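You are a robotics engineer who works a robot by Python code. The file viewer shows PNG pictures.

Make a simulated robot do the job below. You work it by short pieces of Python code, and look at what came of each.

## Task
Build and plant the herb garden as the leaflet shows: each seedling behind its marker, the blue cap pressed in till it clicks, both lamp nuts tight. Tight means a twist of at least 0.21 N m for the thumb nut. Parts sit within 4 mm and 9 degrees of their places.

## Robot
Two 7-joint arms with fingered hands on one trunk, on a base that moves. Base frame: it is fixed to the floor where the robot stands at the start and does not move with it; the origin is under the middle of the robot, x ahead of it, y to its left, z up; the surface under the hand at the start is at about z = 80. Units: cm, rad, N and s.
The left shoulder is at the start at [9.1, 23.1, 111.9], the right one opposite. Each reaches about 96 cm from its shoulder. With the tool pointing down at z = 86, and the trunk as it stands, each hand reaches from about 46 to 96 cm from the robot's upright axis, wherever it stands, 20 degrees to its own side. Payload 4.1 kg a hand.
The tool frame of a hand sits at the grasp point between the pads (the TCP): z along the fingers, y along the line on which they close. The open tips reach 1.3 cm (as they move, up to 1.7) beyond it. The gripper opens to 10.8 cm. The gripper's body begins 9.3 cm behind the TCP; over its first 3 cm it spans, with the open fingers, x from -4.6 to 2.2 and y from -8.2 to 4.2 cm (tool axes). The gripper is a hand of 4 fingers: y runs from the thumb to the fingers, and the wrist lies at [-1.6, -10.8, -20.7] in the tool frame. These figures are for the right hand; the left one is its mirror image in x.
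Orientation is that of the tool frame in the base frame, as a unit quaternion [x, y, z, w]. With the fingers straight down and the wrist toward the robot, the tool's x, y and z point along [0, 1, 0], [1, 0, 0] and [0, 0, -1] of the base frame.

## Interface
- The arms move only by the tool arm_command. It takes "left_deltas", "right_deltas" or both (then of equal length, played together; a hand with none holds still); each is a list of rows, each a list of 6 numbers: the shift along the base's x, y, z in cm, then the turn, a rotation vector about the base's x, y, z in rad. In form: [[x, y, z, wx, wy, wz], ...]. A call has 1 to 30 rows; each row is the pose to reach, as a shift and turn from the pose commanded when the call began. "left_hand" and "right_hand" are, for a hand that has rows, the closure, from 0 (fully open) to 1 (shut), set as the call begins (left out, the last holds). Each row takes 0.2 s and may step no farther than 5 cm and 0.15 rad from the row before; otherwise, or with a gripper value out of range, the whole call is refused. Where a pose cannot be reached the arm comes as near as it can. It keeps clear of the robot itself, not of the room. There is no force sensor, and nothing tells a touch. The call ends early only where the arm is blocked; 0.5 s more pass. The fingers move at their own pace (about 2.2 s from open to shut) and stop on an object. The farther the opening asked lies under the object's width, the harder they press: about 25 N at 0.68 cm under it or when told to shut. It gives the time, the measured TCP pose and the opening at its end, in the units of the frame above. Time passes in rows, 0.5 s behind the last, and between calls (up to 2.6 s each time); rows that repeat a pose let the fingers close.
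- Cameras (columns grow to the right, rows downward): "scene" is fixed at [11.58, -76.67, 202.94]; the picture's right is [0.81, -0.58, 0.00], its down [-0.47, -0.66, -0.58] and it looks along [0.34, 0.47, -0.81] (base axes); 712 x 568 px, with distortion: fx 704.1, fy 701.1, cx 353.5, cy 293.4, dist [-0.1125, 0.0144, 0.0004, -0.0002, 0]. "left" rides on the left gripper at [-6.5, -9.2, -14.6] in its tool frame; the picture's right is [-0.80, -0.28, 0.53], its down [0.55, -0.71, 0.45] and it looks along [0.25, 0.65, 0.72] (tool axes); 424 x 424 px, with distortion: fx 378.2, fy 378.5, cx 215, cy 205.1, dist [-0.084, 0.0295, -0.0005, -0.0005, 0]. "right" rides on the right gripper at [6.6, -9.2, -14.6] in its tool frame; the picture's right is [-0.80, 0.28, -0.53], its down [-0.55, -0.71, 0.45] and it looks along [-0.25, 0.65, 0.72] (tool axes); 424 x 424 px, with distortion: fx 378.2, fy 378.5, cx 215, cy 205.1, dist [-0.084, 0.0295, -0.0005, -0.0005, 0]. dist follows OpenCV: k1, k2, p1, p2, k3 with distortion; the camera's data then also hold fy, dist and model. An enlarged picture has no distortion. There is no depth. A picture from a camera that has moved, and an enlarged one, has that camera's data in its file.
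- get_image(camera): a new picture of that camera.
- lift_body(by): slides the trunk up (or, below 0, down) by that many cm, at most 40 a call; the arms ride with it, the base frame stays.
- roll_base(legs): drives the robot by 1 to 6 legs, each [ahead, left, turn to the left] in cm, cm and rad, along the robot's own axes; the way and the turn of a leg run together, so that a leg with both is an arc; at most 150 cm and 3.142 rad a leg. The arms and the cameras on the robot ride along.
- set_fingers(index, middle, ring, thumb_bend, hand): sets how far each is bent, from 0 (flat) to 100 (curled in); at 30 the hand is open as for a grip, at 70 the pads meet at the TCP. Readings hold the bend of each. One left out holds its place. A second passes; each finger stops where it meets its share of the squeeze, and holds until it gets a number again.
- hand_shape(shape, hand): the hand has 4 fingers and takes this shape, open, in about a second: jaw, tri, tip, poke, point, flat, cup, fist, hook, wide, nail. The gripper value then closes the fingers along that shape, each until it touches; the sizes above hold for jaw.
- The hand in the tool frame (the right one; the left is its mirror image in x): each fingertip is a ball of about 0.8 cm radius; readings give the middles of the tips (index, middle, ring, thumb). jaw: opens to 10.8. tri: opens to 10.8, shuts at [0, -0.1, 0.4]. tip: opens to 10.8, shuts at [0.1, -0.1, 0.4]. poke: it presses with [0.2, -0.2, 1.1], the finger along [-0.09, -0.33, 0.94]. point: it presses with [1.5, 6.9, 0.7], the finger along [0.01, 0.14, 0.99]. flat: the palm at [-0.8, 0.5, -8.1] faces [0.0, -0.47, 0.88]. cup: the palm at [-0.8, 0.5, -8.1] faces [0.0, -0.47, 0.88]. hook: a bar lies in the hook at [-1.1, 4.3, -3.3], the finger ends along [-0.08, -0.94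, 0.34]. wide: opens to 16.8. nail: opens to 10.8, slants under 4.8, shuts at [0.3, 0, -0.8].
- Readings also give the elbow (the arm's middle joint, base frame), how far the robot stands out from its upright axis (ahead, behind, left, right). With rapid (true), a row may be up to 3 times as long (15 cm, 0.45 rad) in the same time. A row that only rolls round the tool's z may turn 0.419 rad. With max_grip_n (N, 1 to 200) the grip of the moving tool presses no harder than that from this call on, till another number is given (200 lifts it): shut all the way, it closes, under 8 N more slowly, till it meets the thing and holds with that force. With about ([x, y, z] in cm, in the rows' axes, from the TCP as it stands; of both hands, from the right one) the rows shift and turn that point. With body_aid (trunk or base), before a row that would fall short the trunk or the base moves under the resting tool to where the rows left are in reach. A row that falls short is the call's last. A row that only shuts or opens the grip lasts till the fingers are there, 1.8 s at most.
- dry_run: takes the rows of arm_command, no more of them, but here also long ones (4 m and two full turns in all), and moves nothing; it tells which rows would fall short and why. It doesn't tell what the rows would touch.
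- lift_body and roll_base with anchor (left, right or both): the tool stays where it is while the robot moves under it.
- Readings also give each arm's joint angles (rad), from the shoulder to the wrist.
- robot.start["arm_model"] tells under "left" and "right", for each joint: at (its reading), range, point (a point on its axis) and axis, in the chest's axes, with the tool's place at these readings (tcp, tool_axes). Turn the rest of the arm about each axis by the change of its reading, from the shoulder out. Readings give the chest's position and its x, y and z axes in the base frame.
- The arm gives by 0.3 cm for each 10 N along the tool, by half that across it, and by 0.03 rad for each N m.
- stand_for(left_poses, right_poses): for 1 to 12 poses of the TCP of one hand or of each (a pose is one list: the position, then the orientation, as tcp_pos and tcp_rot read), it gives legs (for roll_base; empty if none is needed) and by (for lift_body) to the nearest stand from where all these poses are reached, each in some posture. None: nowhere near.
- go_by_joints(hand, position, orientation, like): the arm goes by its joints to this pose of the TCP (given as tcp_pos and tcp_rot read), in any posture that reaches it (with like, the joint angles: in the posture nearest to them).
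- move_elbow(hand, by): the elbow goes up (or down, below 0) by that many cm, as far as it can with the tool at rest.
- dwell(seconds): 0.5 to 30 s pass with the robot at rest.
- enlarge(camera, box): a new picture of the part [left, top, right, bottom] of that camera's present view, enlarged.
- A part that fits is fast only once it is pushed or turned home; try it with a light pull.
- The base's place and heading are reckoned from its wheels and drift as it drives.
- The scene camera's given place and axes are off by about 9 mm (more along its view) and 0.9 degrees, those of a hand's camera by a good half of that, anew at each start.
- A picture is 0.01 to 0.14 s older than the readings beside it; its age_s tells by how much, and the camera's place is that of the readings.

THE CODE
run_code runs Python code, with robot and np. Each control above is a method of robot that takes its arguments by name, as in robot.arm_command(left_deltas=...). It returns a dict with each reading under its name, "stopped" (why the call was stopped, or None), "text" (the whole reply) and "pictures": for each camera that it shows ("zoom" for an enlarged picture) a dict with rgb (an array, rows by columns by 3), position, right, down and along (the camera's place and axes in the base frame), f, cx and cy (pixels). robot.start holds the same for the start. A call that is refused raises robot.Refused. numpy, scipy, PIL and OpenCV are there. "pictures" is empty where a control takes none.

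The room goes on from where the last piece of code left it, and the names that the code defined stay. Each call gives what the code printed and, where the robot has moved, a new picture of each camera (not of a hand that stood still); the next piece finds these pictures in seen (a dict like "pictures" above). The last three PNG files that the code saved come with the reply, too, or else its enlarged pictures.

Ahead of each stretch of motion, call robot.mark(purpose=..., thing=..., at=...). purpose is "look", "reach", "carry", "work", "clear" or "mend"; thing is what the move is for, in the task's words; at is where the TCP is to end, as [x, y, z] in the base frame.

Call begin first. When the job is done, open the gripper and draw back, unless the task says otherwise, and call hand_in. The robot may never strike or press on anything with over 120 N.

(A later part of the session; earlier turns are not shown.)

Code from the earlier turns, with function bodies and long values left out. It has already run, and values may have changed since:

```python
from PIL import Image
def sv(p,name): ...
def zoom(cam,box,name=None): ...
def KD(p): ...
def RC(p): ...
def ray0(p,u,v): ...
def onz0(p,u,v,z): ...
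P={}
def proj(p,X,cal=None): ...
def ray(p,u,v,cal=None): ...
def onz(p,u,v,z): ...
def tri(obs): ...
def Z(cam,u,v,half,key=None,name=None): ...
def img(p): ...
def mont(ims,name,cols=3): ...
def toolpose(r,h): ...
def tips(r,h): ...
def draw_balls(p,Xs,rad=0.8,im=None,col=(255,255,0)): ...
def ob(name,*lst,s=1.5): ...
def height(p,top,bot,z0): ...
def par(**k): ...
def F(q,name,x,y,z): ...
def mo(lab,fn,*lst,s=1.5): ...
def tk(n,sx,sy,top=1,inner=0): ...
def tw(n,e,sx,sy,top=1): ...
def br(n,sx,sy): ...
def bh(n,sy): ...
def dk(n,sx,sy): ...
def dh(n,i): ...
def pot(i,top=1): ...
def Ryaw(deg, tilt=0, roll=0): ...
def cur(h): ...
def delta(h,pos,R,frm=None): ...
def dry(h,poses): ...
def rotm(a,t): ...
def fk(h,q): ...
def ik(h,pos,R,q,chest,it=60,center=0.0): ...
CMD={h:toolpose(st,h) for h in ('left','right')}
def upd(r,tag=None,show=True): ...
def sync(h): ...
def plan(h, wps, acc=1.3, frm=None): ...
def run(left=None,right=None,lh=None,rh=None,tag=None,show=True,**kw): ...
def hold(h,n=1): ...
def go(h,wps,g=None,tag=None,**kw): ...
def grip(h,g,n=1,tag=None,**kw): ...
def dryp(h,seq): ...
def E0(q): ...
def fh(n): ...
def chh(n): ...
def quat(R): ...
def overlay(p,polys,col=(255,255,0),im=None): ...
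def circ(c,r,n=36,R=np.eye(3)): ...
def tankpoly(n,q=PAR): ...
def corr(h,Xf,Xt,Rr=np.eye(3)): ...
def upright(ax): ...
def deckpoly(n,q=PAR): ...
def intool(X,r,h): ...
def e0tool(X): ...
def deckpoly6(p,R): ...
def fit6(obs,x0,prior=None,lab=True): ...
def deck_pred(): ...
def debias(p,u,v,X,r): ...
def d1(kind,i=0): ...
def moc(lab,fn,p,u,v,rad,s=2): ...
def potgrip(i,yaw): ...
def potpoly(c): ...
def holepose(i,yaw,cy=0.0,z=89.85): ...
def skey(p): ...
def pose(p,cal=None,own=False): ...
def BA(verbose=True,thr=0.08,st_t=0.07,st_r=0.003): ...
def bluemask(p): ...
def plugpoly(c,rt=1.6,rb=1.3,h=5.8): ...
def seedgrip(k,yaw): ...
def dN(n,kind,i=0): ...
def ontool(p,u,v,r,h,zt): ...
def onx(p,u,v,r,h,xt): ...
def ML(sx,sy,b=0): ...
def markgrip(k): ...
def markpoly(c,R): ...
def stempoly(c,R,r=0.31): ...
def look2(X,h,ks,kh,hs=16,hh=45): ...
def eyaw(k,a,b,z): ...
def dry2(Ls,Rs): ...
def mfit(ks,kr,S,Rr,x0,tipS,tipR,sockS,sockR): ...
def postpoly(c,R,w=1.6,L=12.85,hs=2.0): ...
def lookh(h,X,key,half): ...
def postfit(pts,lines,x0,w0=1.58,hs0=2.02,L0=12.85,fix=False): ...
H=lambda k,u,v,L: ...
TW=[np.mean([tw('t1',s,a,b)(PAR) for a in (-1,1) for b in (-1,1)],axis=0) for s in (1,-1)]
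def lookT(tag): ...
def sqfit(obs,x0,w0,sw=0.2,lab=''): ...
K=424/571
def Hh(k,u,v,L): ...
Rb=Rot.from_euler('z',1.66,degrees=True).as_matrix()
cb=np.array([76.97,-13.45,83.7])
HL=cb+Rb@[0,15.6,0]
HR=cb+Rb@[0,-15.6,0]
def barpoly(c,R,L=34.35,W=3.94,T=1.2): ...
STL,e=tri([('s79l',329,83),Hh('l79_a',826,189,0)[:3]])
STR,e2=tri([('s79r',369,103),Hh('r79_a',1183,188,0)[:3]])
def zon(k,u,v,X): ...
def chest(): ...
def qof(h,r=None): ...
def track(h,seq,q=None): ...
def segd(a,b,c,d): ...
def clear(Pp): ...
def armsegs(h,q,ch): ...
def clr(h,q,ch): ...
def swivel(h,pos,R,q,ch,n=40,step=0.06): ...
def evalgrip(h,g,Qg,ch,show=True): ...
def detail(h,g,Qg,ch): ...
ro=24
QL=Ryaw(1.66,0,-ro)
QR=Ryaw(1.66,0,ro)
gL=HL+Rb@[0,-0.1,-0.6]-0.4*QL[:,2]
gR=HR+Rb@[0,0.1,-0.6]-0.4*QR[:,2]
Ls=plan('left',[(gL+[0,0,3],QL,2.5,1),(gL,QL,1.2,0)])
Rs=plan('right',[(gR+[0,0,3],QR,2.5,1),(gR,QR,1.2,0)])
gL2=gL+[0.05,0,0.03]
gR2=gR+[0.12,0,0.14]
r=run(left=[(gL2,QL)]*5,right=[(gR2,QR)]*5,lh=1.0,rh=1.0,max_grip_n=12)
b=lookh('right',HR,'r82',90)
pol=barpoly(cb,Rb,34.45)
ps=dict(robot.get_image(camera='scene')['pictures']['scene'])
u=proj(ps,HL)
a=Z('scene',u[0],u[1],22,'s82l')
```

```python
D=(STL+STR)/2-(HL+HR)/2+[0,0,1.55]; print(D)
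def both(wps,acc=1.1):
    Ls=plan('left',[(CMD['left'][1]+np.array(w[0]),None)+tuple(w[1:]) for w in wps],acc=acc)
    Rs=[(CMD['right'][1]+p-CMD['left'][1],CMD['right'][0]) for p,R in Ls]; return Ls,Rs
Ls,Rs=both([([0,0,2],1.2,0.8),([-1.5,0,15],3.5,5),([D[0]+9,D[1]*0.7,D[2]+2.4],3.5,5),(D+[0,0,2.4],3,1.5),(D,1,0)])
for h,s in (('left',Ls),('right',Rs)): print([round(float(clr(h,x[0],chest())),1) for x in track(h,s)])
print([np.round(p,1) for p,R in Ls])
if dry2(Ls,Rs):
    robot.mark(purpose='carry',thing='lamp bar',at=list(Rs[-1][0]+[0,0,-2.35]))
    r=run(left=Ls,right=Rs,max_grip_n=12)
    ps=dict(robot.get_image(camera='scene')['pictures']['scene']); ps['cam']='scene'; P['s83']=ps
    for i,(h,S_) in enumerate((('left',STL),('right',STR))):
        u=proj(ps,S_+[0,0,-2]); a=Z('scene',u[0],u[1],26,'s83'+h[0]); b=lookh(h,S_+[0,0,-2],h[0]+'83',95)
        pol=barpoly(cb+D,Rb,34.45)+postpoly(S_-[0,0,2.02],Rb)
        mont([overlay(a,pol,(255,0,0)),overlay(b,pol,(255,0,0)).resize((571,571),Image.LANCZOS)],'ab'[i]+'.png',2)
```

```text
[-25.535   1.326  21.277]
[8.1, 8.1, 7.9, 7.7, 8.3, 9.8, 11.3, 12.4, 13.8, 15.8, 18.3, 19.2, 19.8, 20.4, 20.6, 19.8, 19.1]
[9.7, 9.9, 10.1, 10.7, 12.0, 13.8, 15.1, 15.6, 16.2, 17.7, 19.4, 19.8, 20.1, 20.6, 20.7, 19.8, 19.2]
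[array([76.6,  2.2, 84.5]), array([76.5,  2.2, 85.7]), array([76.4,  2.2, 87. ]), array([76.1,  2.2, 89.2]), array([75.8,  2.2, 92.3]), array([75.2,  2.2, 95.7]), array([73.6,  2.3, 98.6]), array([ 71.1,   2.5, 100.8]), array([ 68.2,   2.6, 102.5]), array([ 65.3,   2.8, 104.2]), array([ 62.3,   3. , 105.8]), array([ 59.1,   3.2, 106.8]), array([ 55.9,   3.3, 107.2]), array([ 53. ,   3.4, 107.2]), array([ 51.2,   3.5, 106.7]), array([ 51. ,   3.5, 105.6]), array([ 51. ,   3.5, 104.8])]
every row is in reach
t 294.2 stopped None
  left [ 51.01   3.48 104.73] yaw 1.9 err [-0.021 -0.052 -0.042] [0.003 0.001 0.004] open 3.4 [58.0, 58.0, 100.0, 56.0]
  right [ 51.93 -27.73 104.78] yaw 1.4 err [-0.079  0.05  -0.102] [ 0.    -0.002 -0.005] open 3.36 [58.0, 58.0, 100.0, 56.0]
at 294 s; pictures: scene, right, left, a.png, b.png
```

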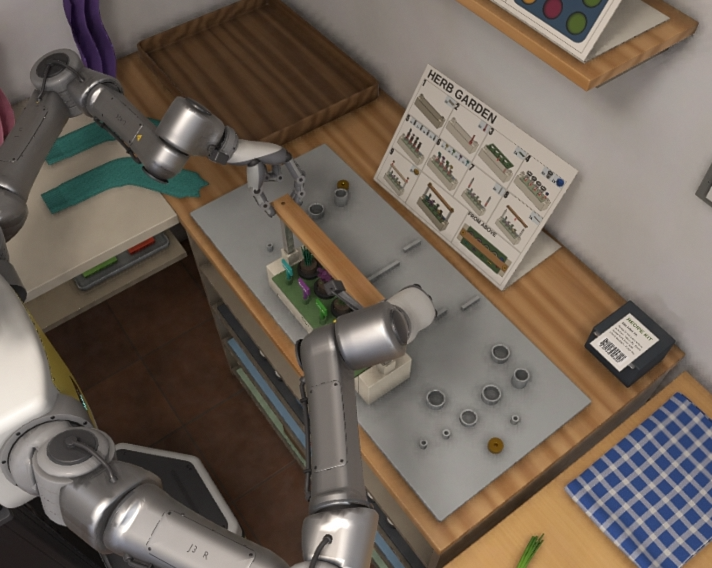

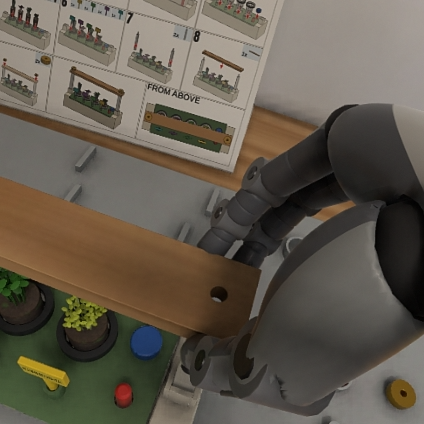

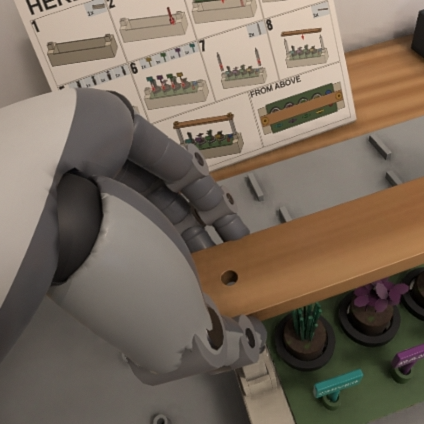

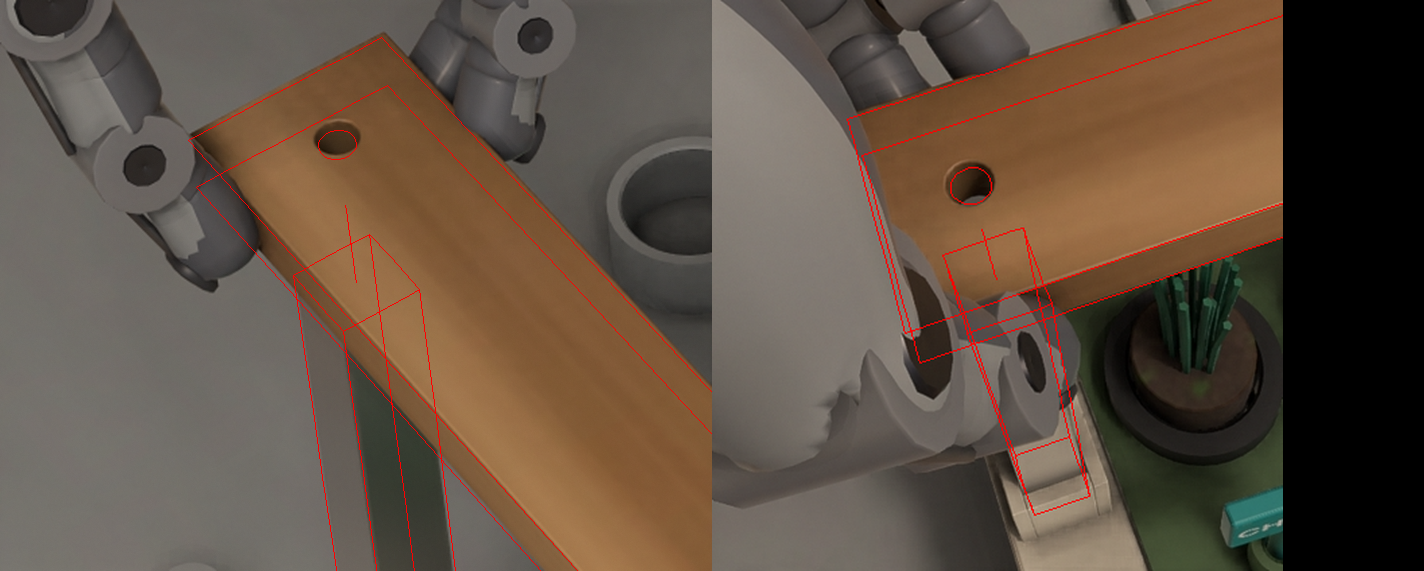

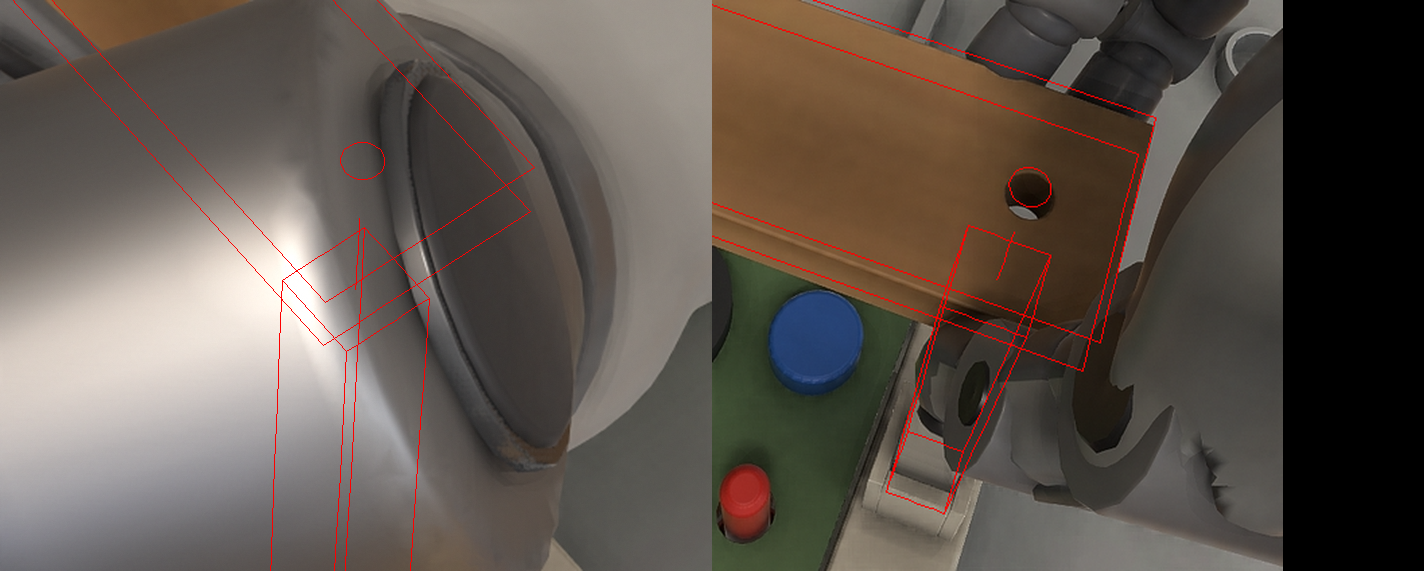

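```python
pol=barpoly(cb+D,Rb,34.45)
def towpoly(c):
    q=[(-1,-1),(1,-1),(1,1),(-1,1),(-1,-1)]; return [[c+Rb@np.array([a*w/2,b*w/2,z]) for a,b in q] for w,z in ((2.46,0),(1.72,0),(2.46,-2.74))]
ims=[]
for i,(h,S_) in enumerate((('left',STL),('right',STR))):
    u=proj(P[h[0]+'83'],S_+[0,0,1.55]); a=Z(h,u[0],u[1],22,h[0]+'83_h')
    u=proj(P[h[0]+'83'],TW[i]+[-1,0,-1]); b=Z(h,u[0],u[1],32,h[0]+'83_t')
    ims+=[overlay(a,pol,(255,0,0)).resize((636,636),Image.LANCZOS),overlay(b,towpoly(TW[i]),(255,0,0)).resize((636,636),Image.LANCZOS)]
mont(ims[:2],'a.png',2); mont(ims[2:],'b.png',2)
u=proj(ps,cb+D+[0,-4,0]); a=Z('scene',u[0],u[1],18,'s83_m'); u=proj(ps,STL+[0,0,1.5]); b=Z('scene',u[0],u[1],12,'s83_h')
mont([overlay(a,pol,(255,0,0)),overlay(b,pol,(255,0,0))],'c.png',2)
```

```text
at 294 s; pictures: a.png, b.png, c.png
```

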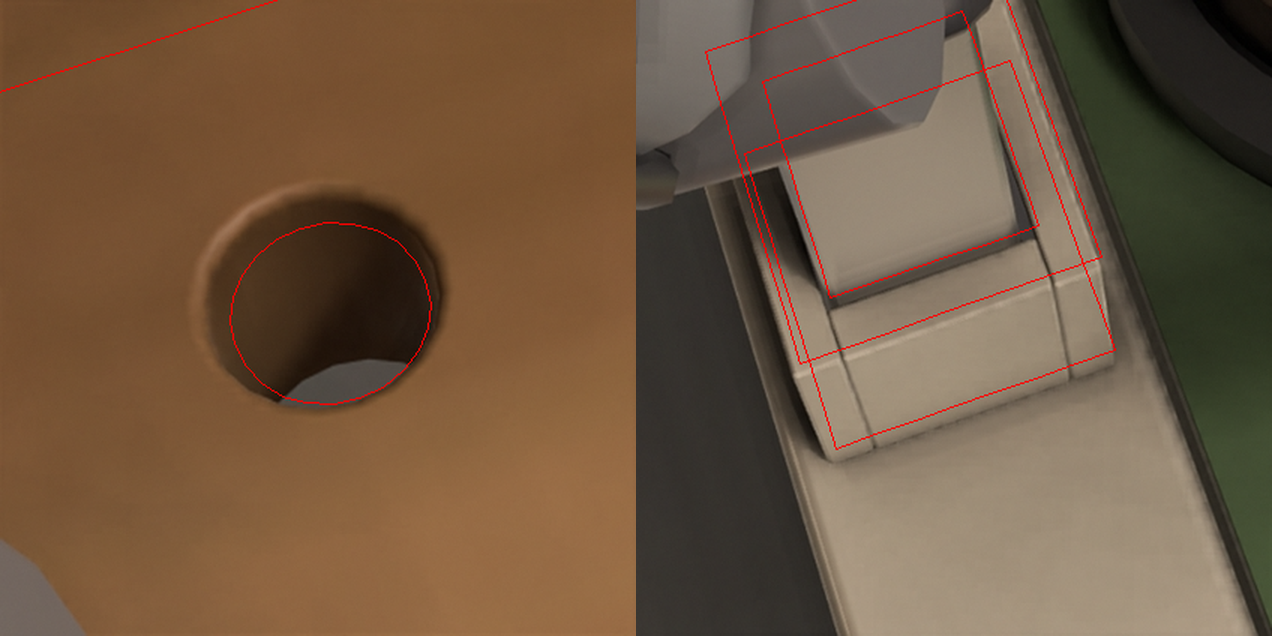

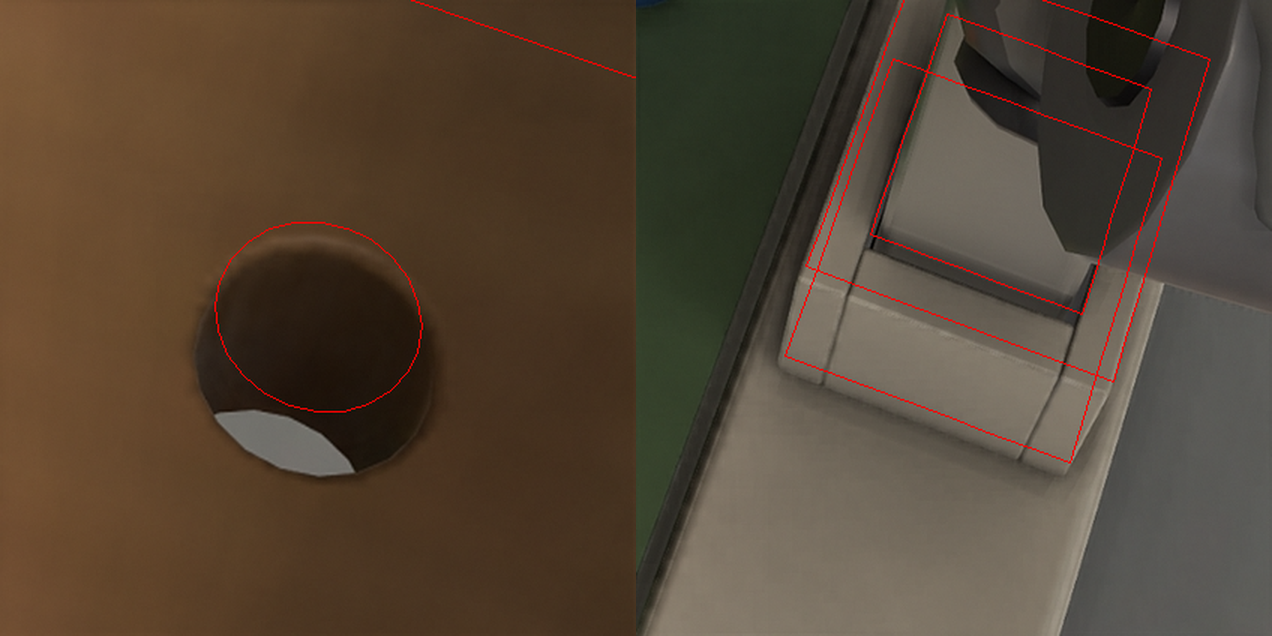

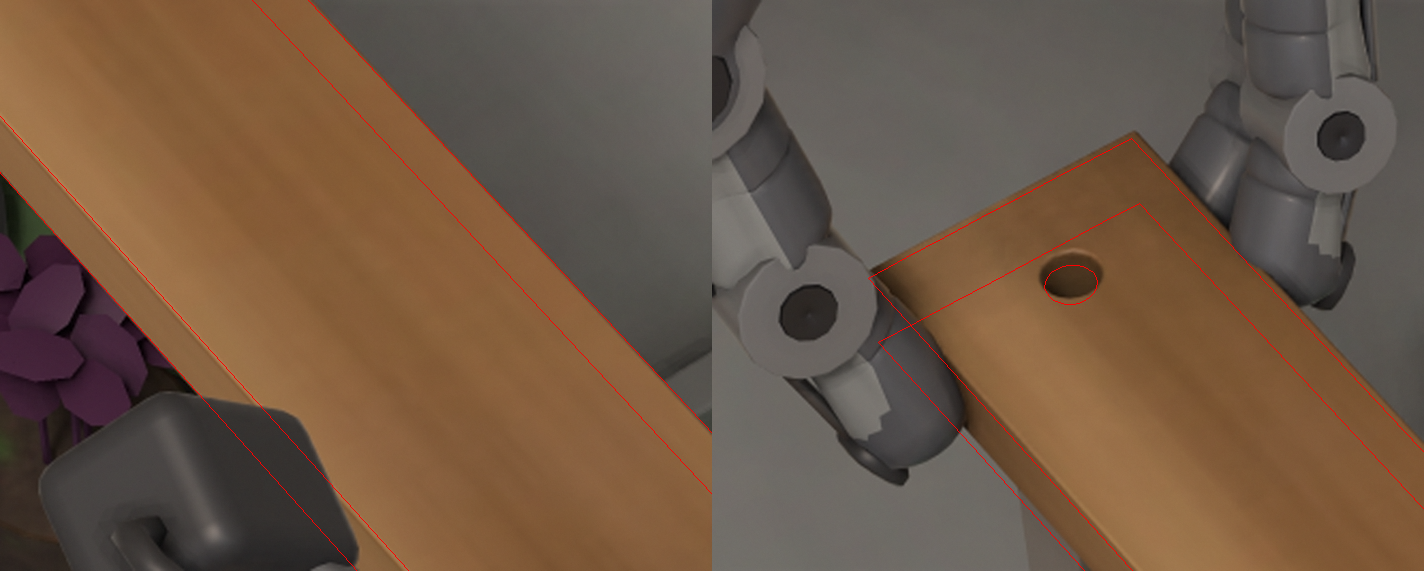

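```python
pl=CMD['left'][1]+[-0.05,-0.02,-1.0]; pr=CMD['right'][1]+[0.05,-0.02,-1.0]
robot.mark(purpose='carry',thing='lamp bar',at=list(pr+[0,0,-1.4]))
r=run(left=plan('left',[(pl,None,0.35,0)]),right=plan('right',[(pr,None,0.35,0)]),max_grip_n=12)
ims=[lookh(h,S_+[0,0,0.5],h[0]+'84',50) for h,S_ in (('left',STL),('right',STR))]
mont([img(i).resize((636,636),Image.LANCZOS) for i in ims],'a.png',2)
```

```text
t 295.3 stopped None
  left [ 50.87   3.42 103.71] yaw 2.0 err [-0.111 -0.092 -0.062] [0.003 0.002 0.007] open 3.4 [58.0, 58.0, 100.0, 56.0]
  right [ 51.8  -27.69 103.92] yaw 1.5 err [-0.259  0.11   0.038] [ 0.    -0.006 -0.003] open 3.36 [58.0, 58.0, 100.0, 56.0]
at 295 s; pictures: scene, right, left, a.png
```

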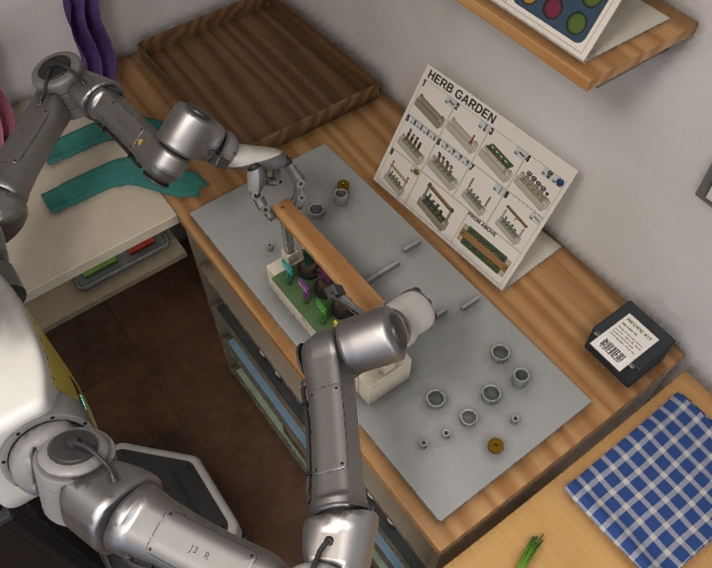

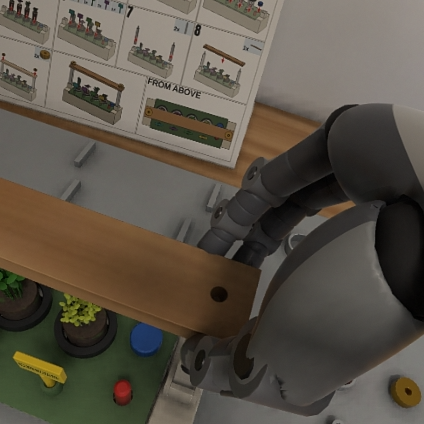

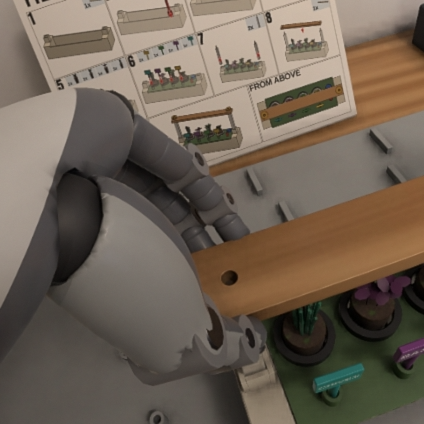

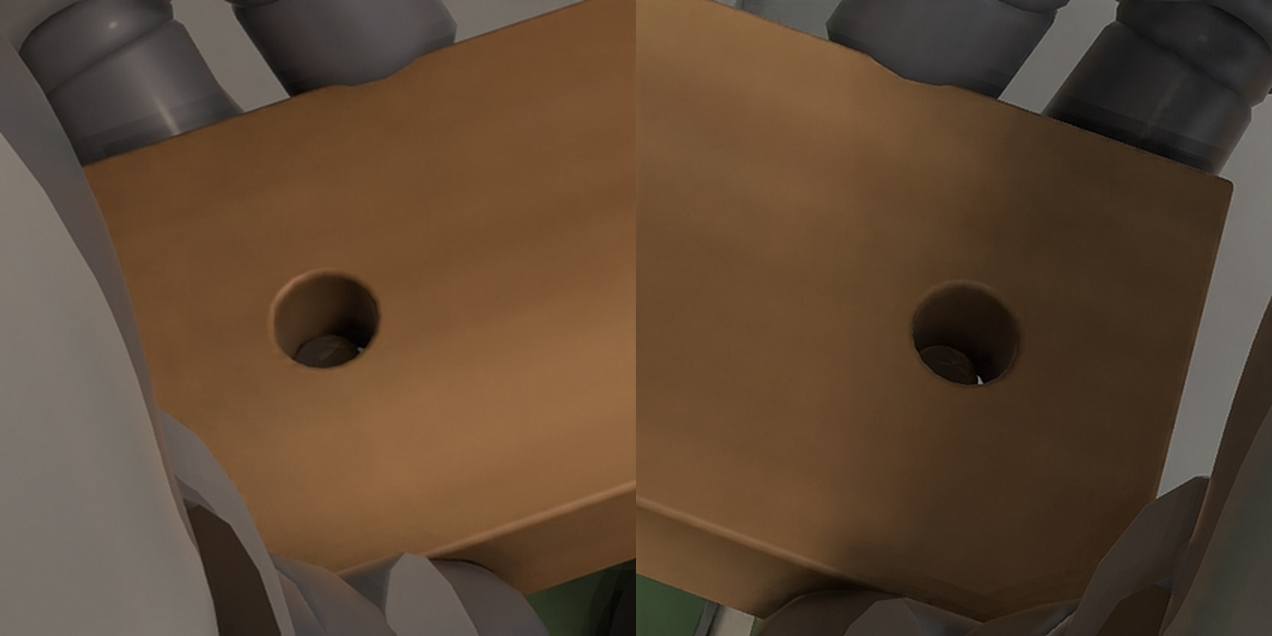

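```python
pl=CMD['left'][1]+[0.05,0,-1.6]; pr=CMD['right'][1]+[0.03,0,-1.68]
robot.mark(purpose='work',thing='lamp bar',at=list(pr))
r=run(left=plan('left',[(pl,None,0.5,0)]),right=plan('right',[(pr,None,0.5,0)]),max_grip_n=12)
ims=[lookh(h,S_+[0,0,-0.5],h[0]+'85',50) for h,S_ in (('left',STL),('right',STR))]
mont([img(i).resize((636,636),Image.LANCZOS) for i in ims],'a.png',2)
ps=dict(robot.get_image(camera='scene')['pictures']['scene']); ps['cam']='scene'; P['s85']=ps
u=proj(ps,STL+[0,0,-1]); b=Z('scene',u[0],u[1],14,'s85_h'); u=proj(ps,np.array([74.45,19.39,82.3])); c_=Z('scene',u[0],u[1],14,'s85_nl')
mont([b,c_],'b.png',2)
u=proj(ps,np.array([60.7,-49.56,82.3])); b=Z('scene',u[0],u[1],10,'s85_nr'); c_=lookh('right',np.array([60.7,-49.56,82.3]),'r85n',22); mont([img(b),img(c_).resize((571,571),Image.LANCZOS)],'c.png',2)
```

```text
t 296.6 stopped None
  left [ 51.09   3.53 102.28] yaw 2.0 err [0.059 0.018 0.108] [-0.     0.002  0.007] open 3.4 [58.0, 58.0, 100.0, 57.0]
  right [ 51.87 -27.77 102.23] yaw 1.5 err [-0.219  0.03   0.028] [ 0.    -0.003 -0.002] open 3.36 [58.0, 58.0, 100.0, 56.0]
at 297 s; pictures: scene, right, left, a.png, b.png, c.png
```

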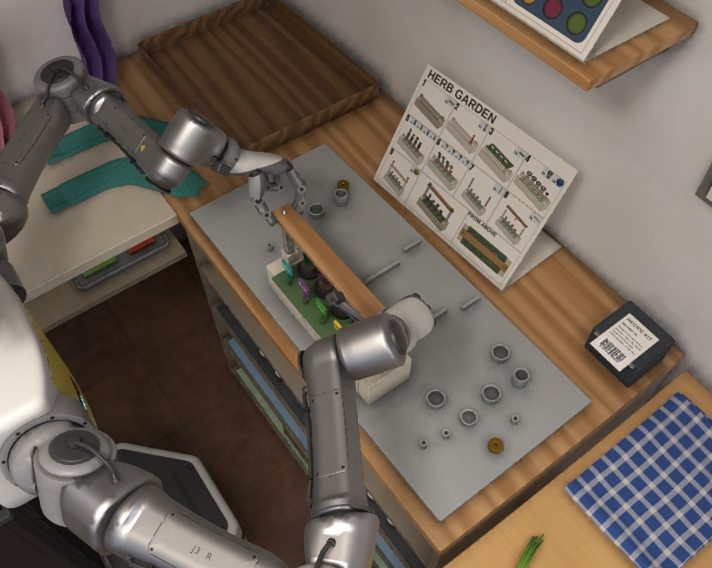

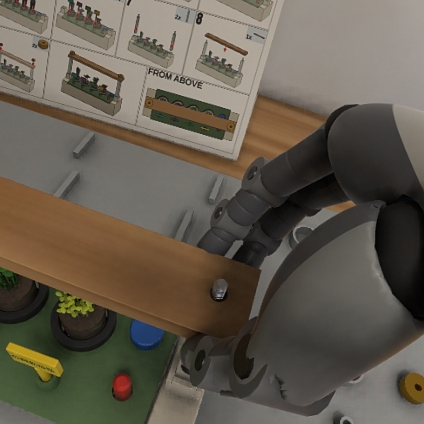

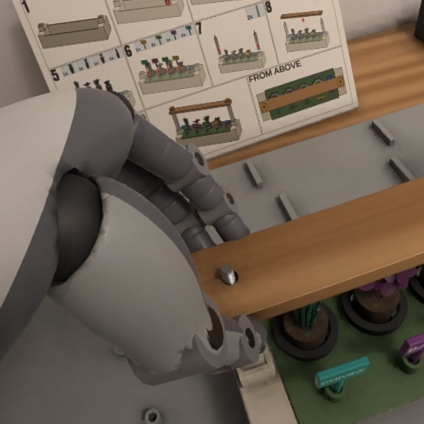

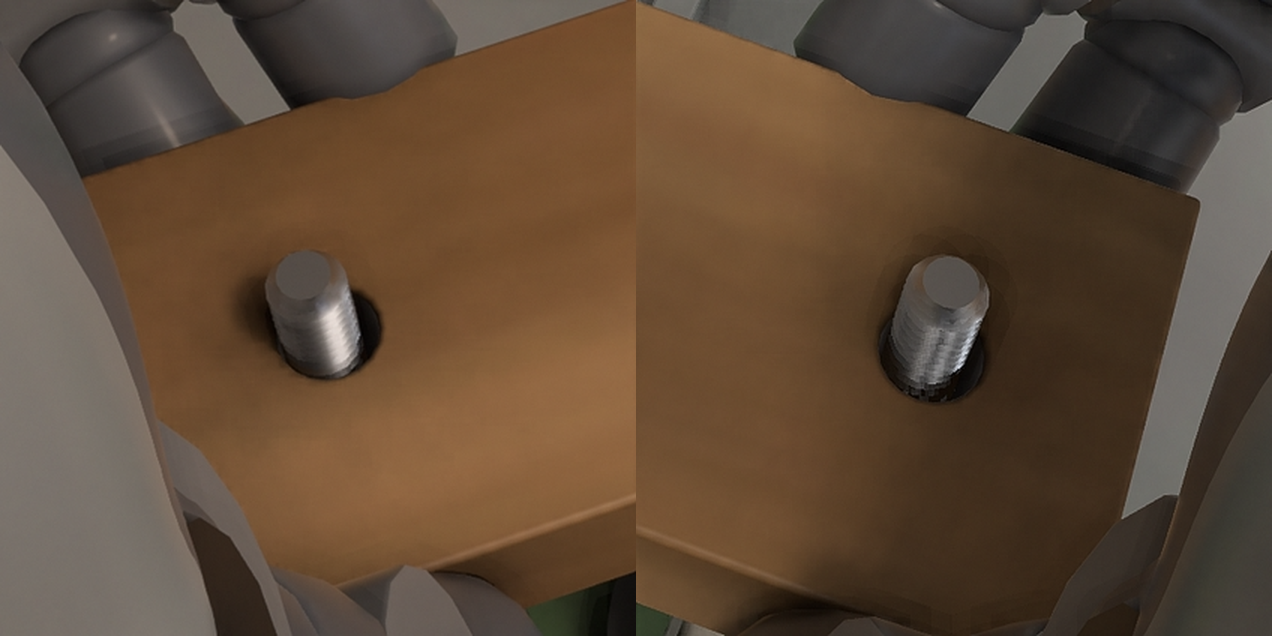

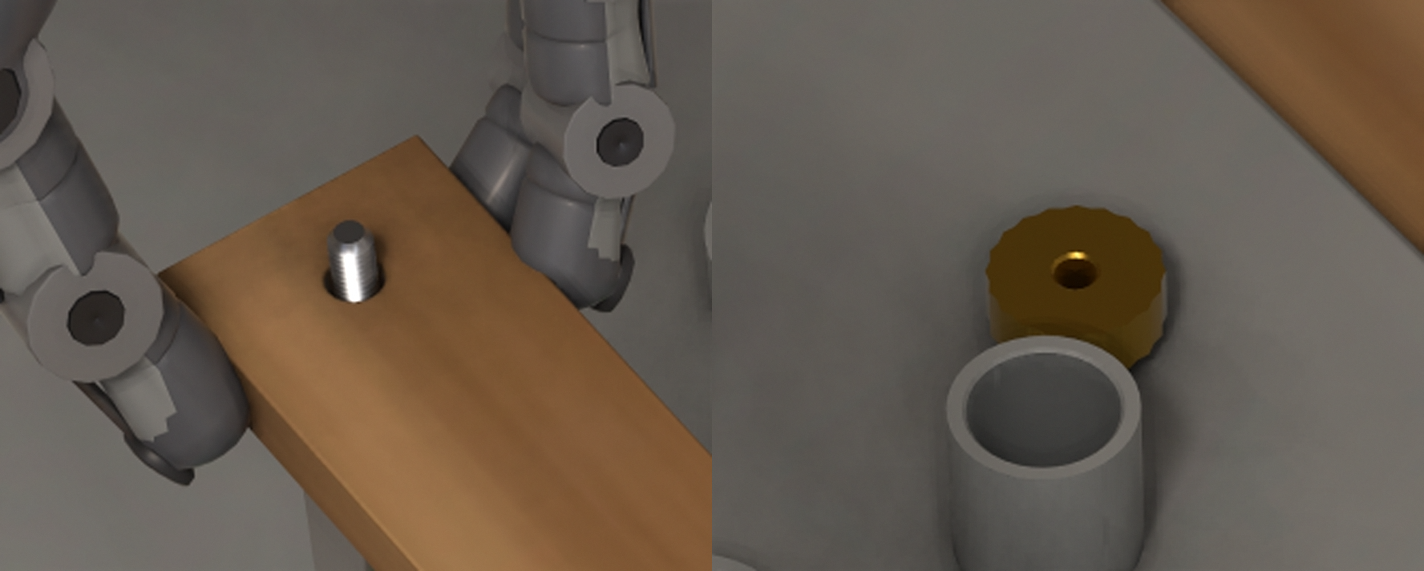

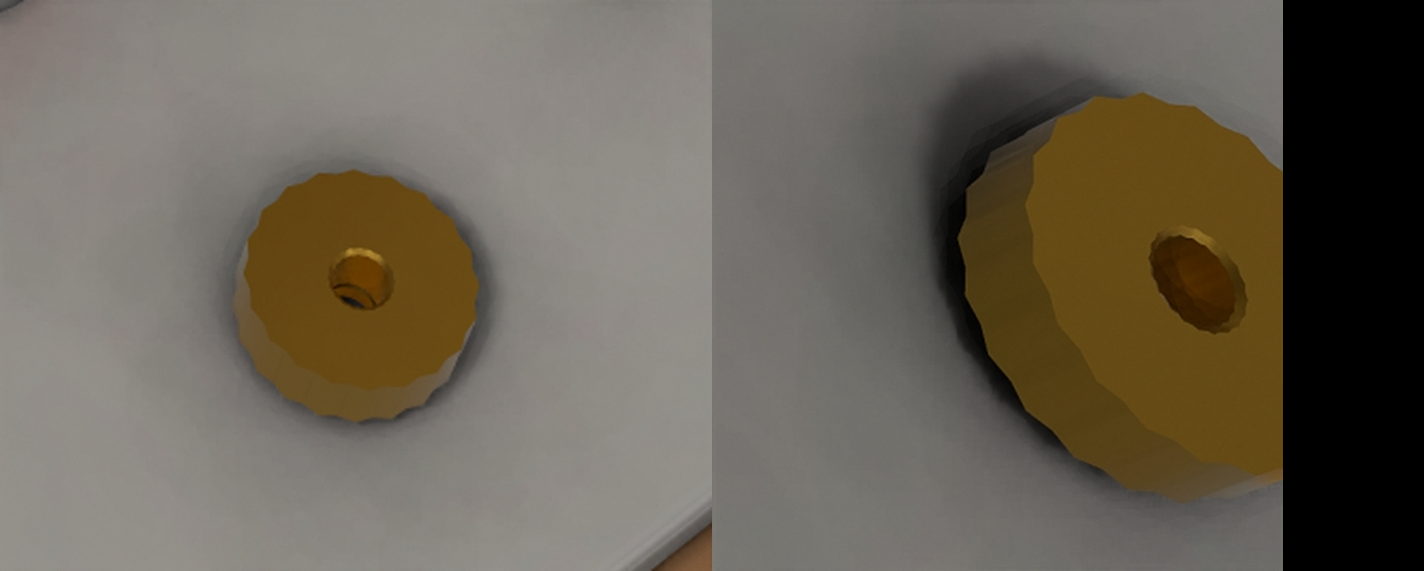

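```python
NR,e=tri([('s85_nr',361,279),Hh('r85n_a',1198,279,0)[:3]]); print(NR,e)
for z in (82.45,82.55): print(onz(P['s85_nr'],361,279,z),onz(P['s85_nl'],1076-712,270,z))
X=onz(P['s85_nr'],479,288,82.5); print('R',np.linalg.norm(X-onz(P['s85_nr'],361,279,82.5)))
X=onz(P['r85n_a'],(1025-712)*K,206*K,82.5); print('h',zon('r85n_a',(958-712)*K,238*K,X))
X=onz(P['s85_nr'],369,390,82.5); print('h',zon('s85_nr',358,422,X))
STL2,e=tri([('s85_h',349,232),('l85_a',302/1.5,274/1.5)]); print(STL2,e, onz(P['r85_a'],(951-636)/1.5,282/1.5,103.42))
OBS=[(STL,STL-[0,0,12]),(STR,STR-[0,0,12])]+[(STL+[dx,1.6,-1.4],STR+[dx,-1.6,-1.4]) for dx in (-1.5,1.5)]
def clr(h,q,ch):
    sg,Pp=armsegs(h,q,ch); p,R,A,_=fk(h,q); s=-1 if h=='left' else 1
    cam=p+ch+R@np.array([s*6.6,-9.2,-14.6]); sg=sg+[(cam,cam+1e-3)]
    return min(segd(a,b,c,d) for a,b in sg for c,d in OBS)
NL=onz(P['s85_nl'],1076-712,270,82.5); NR=onz(P['s85_nr'],361,279,82.5)
for yl in (0,-25,-45):
    QNL=Ryaw(yl,-2); pl=CMD['left'][1]
    S=plan('left',[(pl+[0,0.6,3],None,1.5,1),(pl+[6,8,4],Ryaw(yl/2,0,-15),4,4),(NL+[-1,0,12],QNL,4,4),(NL+[0,0,3],QNL,2,0)])
    o=track('left',S); print(yl,[round(float(clr('left',x[0],chest())),1) for x in o],o[-1][1].round(2),o[-1][2].min().round(2),o[-1][3][3].round(0))
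for yr in (0,25):
    QNR=Ryaw(yr,-2); pr=CMD['right'][1]
    S=plan('right',[(pr+[0,-0.6,3],None,1.5,1),(pr+[3,-10,3],Ryaw(yr/2,0,15),4,4),(NR+[-1,0,12],QNR,4,4),(NR+[0,0,3],QNR,2,0)])
    o=track('right',S); print(yr,[round(float(clr('right',x[0],chest())),1) for x in o],o[-1][1].round(2),o[-1][2].min().round(2),o[-1][3][3].round(0))
```

```text
[ 60.76  -49.544  82.39 ] [0.0, 0.0]
[ 60.736 -49.557  82.45 ] [74.547 19.414 82.45 ]
[ 60.695 -49.579  82.55 ] [74.494 19.333 82.55 ]
R 1.42528594709794
h (np.float64(-0.99), np.float64(0.5))
h (np.float64(-0.99), np.float64(2.0))
[ 51.021   3.508 103.445] [0.009, 0.009] [ 51.819 -27.659 103.42 ]
0 [18.0, 19.4, 19.7, 19.5, 19.2, 17.9, 16.1, 14.9, 14.2, 14.1, 12.8, 12.0, 11.6, 11.6, 11.7] 0.0 1.08 [ 33.  38. 109.]
-25 [18.0, 19.4, 19.8, 19.6, 19.7, 18.8, 17.3, 16.3, 15.8, 16.1, 16.3, 16.1, 15.5, 15.1, 15.0] 0.0 1.22 [ 33.  38. 109.]
-45 [18.0, 19.2, 19.8, 19.7, 19.8, 20.2, 20.1, 19.1, 18.4, 17.9, 18.3, 19.2, 19.5, 19.4, 19.4, 19.5, 19.7] 0.0 1.0 [ 34.  36. 108.]
0 [18.0, 19.4, 19.8, 19.7, 19.7, 18.8, 17.2, 15.8, 15.1, 14.4, 13.9, 13.6, 13.7, 13.8] 0.0 0.76 [ 17. -62. 112.]
25 [18.0, 19.4, 19.8, 19.9, 20.3, 20.1, 19.0, 18.6, 18.9, 18.9, 18.6, 18.4, 18.4, 18.5] 0.0 0.89 [ 18. -62. 112.]
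at 297 s; pictures: none, as the robot has not moved
```

```python
NL=np.array([74.57,19.45,82.35]); NR=np.array([60.76,-49.54,82.35])
QNL=Ryaw(-10,-2); QNR=Ryaw(40,-2); pl=CMD['left'][1]; pr=CMD['right'][1]
Ls=[(pl+[0,0,0.1],QL)]*2+plan('left',[(pl+[0,0.6,3.3],None,1.5,1),(pl+[6,8,4],Ryaw(-5,0,-15),4,4),(NL+[-1,0,13],QNL,4,4),(NL+[0,0,3.5],QNL,2.5,0)])
Rs=[(pr+[0,0,0.1],QR)]*2+plan('right',[(pr+[0,-0.6,3.3],None,1.5,1),(pr+[3,-10,3.5],Ryaw(15,0,15),4,4),(NR+[-1,0,13],QNR,4,4),(NR+[0,0,3.5],QNR,2.5,0)])
for h,s in (('left',Ls),('right',Rs)): print([round(float(clr(h,x[0],chest())),1) for x in track(h,s)])
def nutpoly(c,R=np.eye(3)): return [circ(c,1.43,48,R),circ(c-R[:,2]*1.0,1.43,48,R),circ(c,0.4,24,R)]
def lookN(tag,XL,XR,half=60):
    ps=dict(robot.get_image(camera='scene')['pictures']['scene']); ps['cam']='scene'; P['s'+tag]=ps
    for i,(h,X) in enumerate((('left',XL),('right',XR))):
        if X is None: continue
        u=proj(ps,X); a=Z('scene',u[0],u[1],15,'s'+tag+h[0]); b=lookh(h,X,h[0]+tag,half)
        mont([overlay(a,nutpoly(X),(255,0,0)),overlay(b,nutpoly(X),(255,0,0)).resize((571,571),Image.LANCZOS)],'ab'[i]+'.png',2)
if dry2(Ls,Rs):
    robot.mark(purpose='reach',thing='thumb nuts',at=list(NR+[0,0,0.2]))
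    r=run(left=Ls,right=Rs,lh=0.54,rh=0.54,max_grip_n=12)
    lookN('86',NL,NR)
    u=proj(P['s86'],(STL+STR)/2+[0,0,-7]); img(Z('scene',u[0],u[1],100,'s86_w')).save('c.png')
```

```text
[17.0, 17.0, 18.0, 19.4, 20.0, 19.7, 19.6, 18.7, 17.1, 15.9, 15.2, 15.2, 15.1, 13.9, 13.2, 13.0, 13.0]
[17.0, 17.0, 18.0, 19.3, 20.2, 20.2, 20.7, 21.0, 20.4, 20.4, 21.3, 22.0, 21.8, 21.5, 21.4, 21.3]
every row is in reach
t 302.2 stopped None
  left [74.55 19.49 85.8 ] yaw -9.9 err [-0.02  0.04 -0.05] [0.    0.001 0.002] open 4.94 [51.0, 52.0, 95.0, 52.0]
  right [ 60.67 -49.37  85.79] yaw 39.8 err [-0.09  0.17 -0.06] [ 0.005 -0.004 -0.004] open 4.9 [51.0, 51.0, 95.0, 52.0]
at 302 s; pictures: scene, right, left, a.png, b.png, c.png
```

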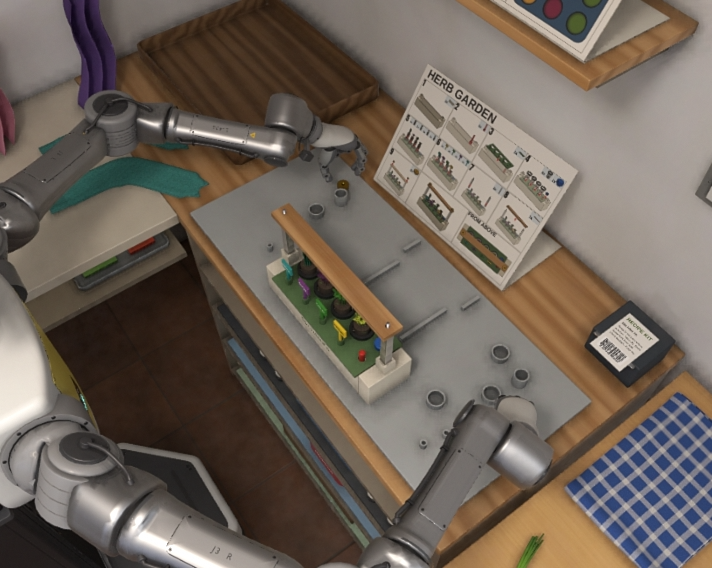

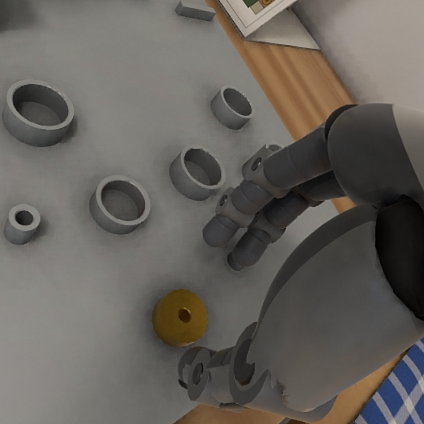

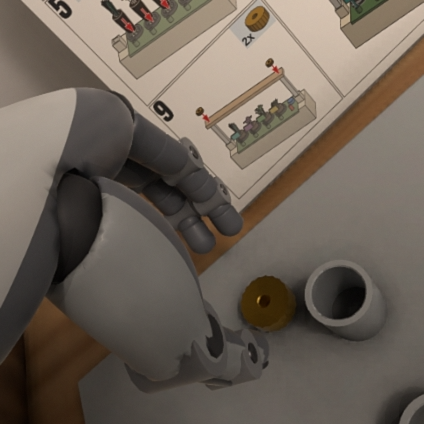

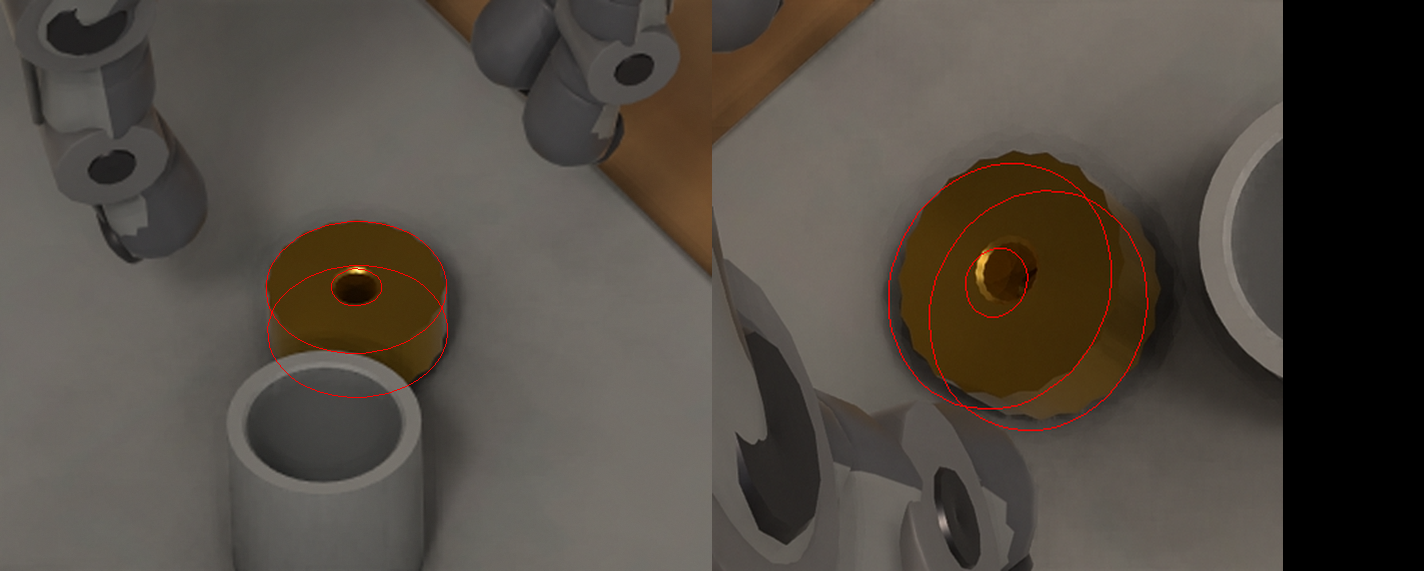

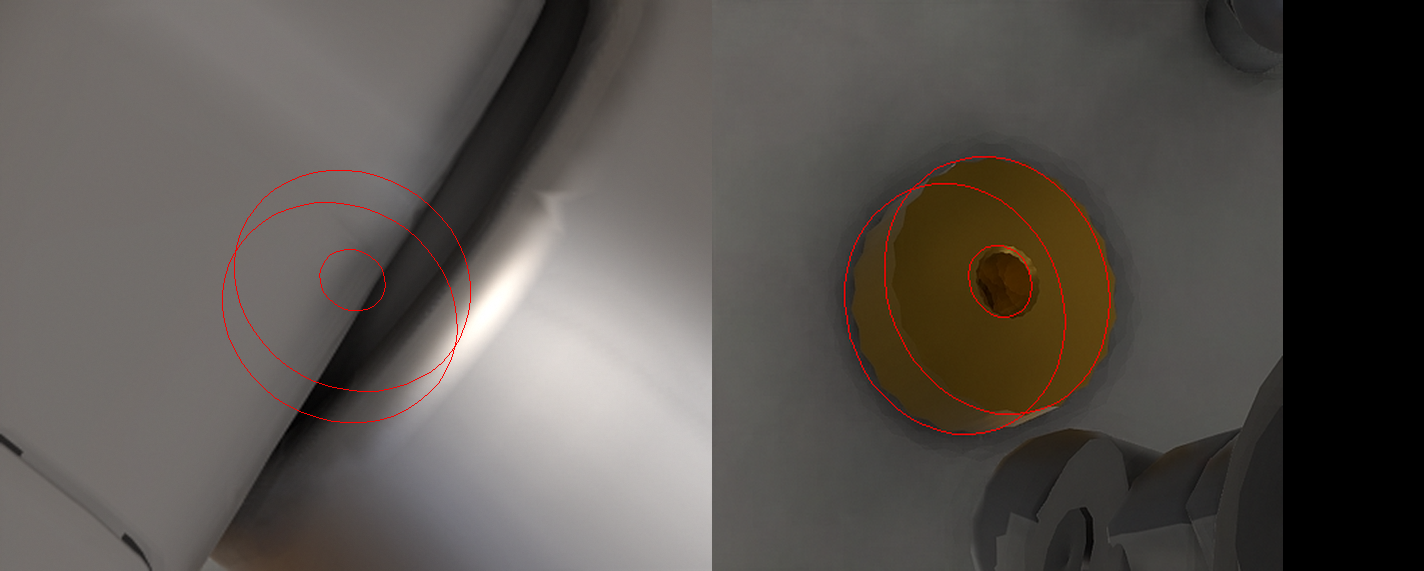

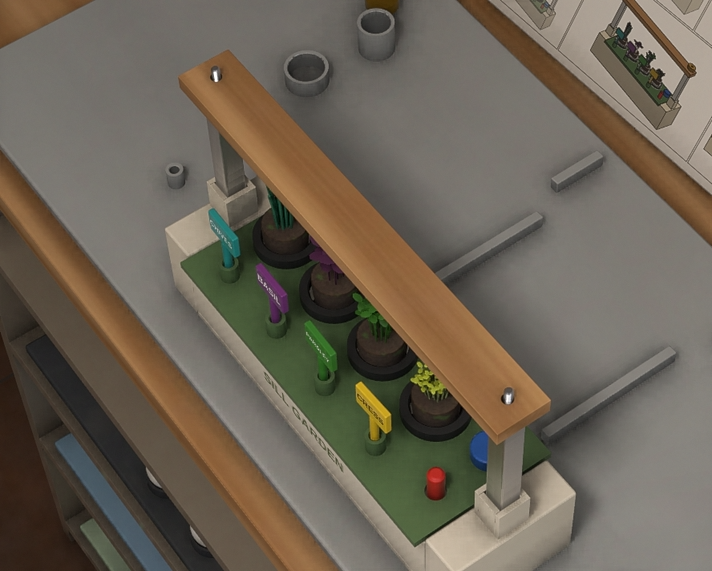

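```python
for k,S_ in (('sl',STL),('sr',STR)):
    u=proj(P['s86'],S_); Z('scene',u[0],u[1],12,'s86'+k)
nl=onz(P['l86_a'],(1006-712)*K,271*K,82.35); nr=onz(P['r86_a'],(1006-712)*K,281*K,82.35); print(nl,nr)
nl=(nl*2+NL)/3; nr=(nr*2+NR)/3
gl=nl-0.11*QNL[:,1]; gl[2]=82.52; gr=nr-0.11*QNR[:,1]+[0.04,-0.08,0]; gr[2]=82.55
robot.mark(purpose='reach',thing='thumb nuts',at=list(gr))
r=run(left=plan('left',[(gl,None,1.0,0)]),right=plan('right',[(gr,None,1.0,0)]),max_grip_n=10)
for h in ('left','right'): print(np.round(tips(r,h),2))
lookN('87',NL,NR,75)
```

```text
[74.603 19.281 82.35 ] [ 60.822 -49.565  82.35 ]
t 303.5 stopped None
  left [74.5  19.35 82.75] yaw -9.9 err [ 0.016 -0.007  0.23 ] [0.    0.001 0.002] open 4.94 [51.0, 52.0, 95.0, 52.0]
  right [ 60.65 -49.67  82.53] yaw 39.9 err [-0.107  0.038 -0.02 ] [ 0.003 -0.005 -0.001] open 4.9 [51.0, 51.0, 95.0, 52.0]
[[77.53 17.95 82.33]
 [77.89 19.69 82.43]
 [73.96 22.2  88.69]
 [71.32 20.26 82.32]]
[[ 62.59 -46.7   82.19]
 [ 63.84 -48.29  82.29]
 [ 61.56 -52.38  88.5 ]
 [ 58.32 -52.    82.09]]
at 303 s; pictures: scene, right, left, a.png, b.png
```

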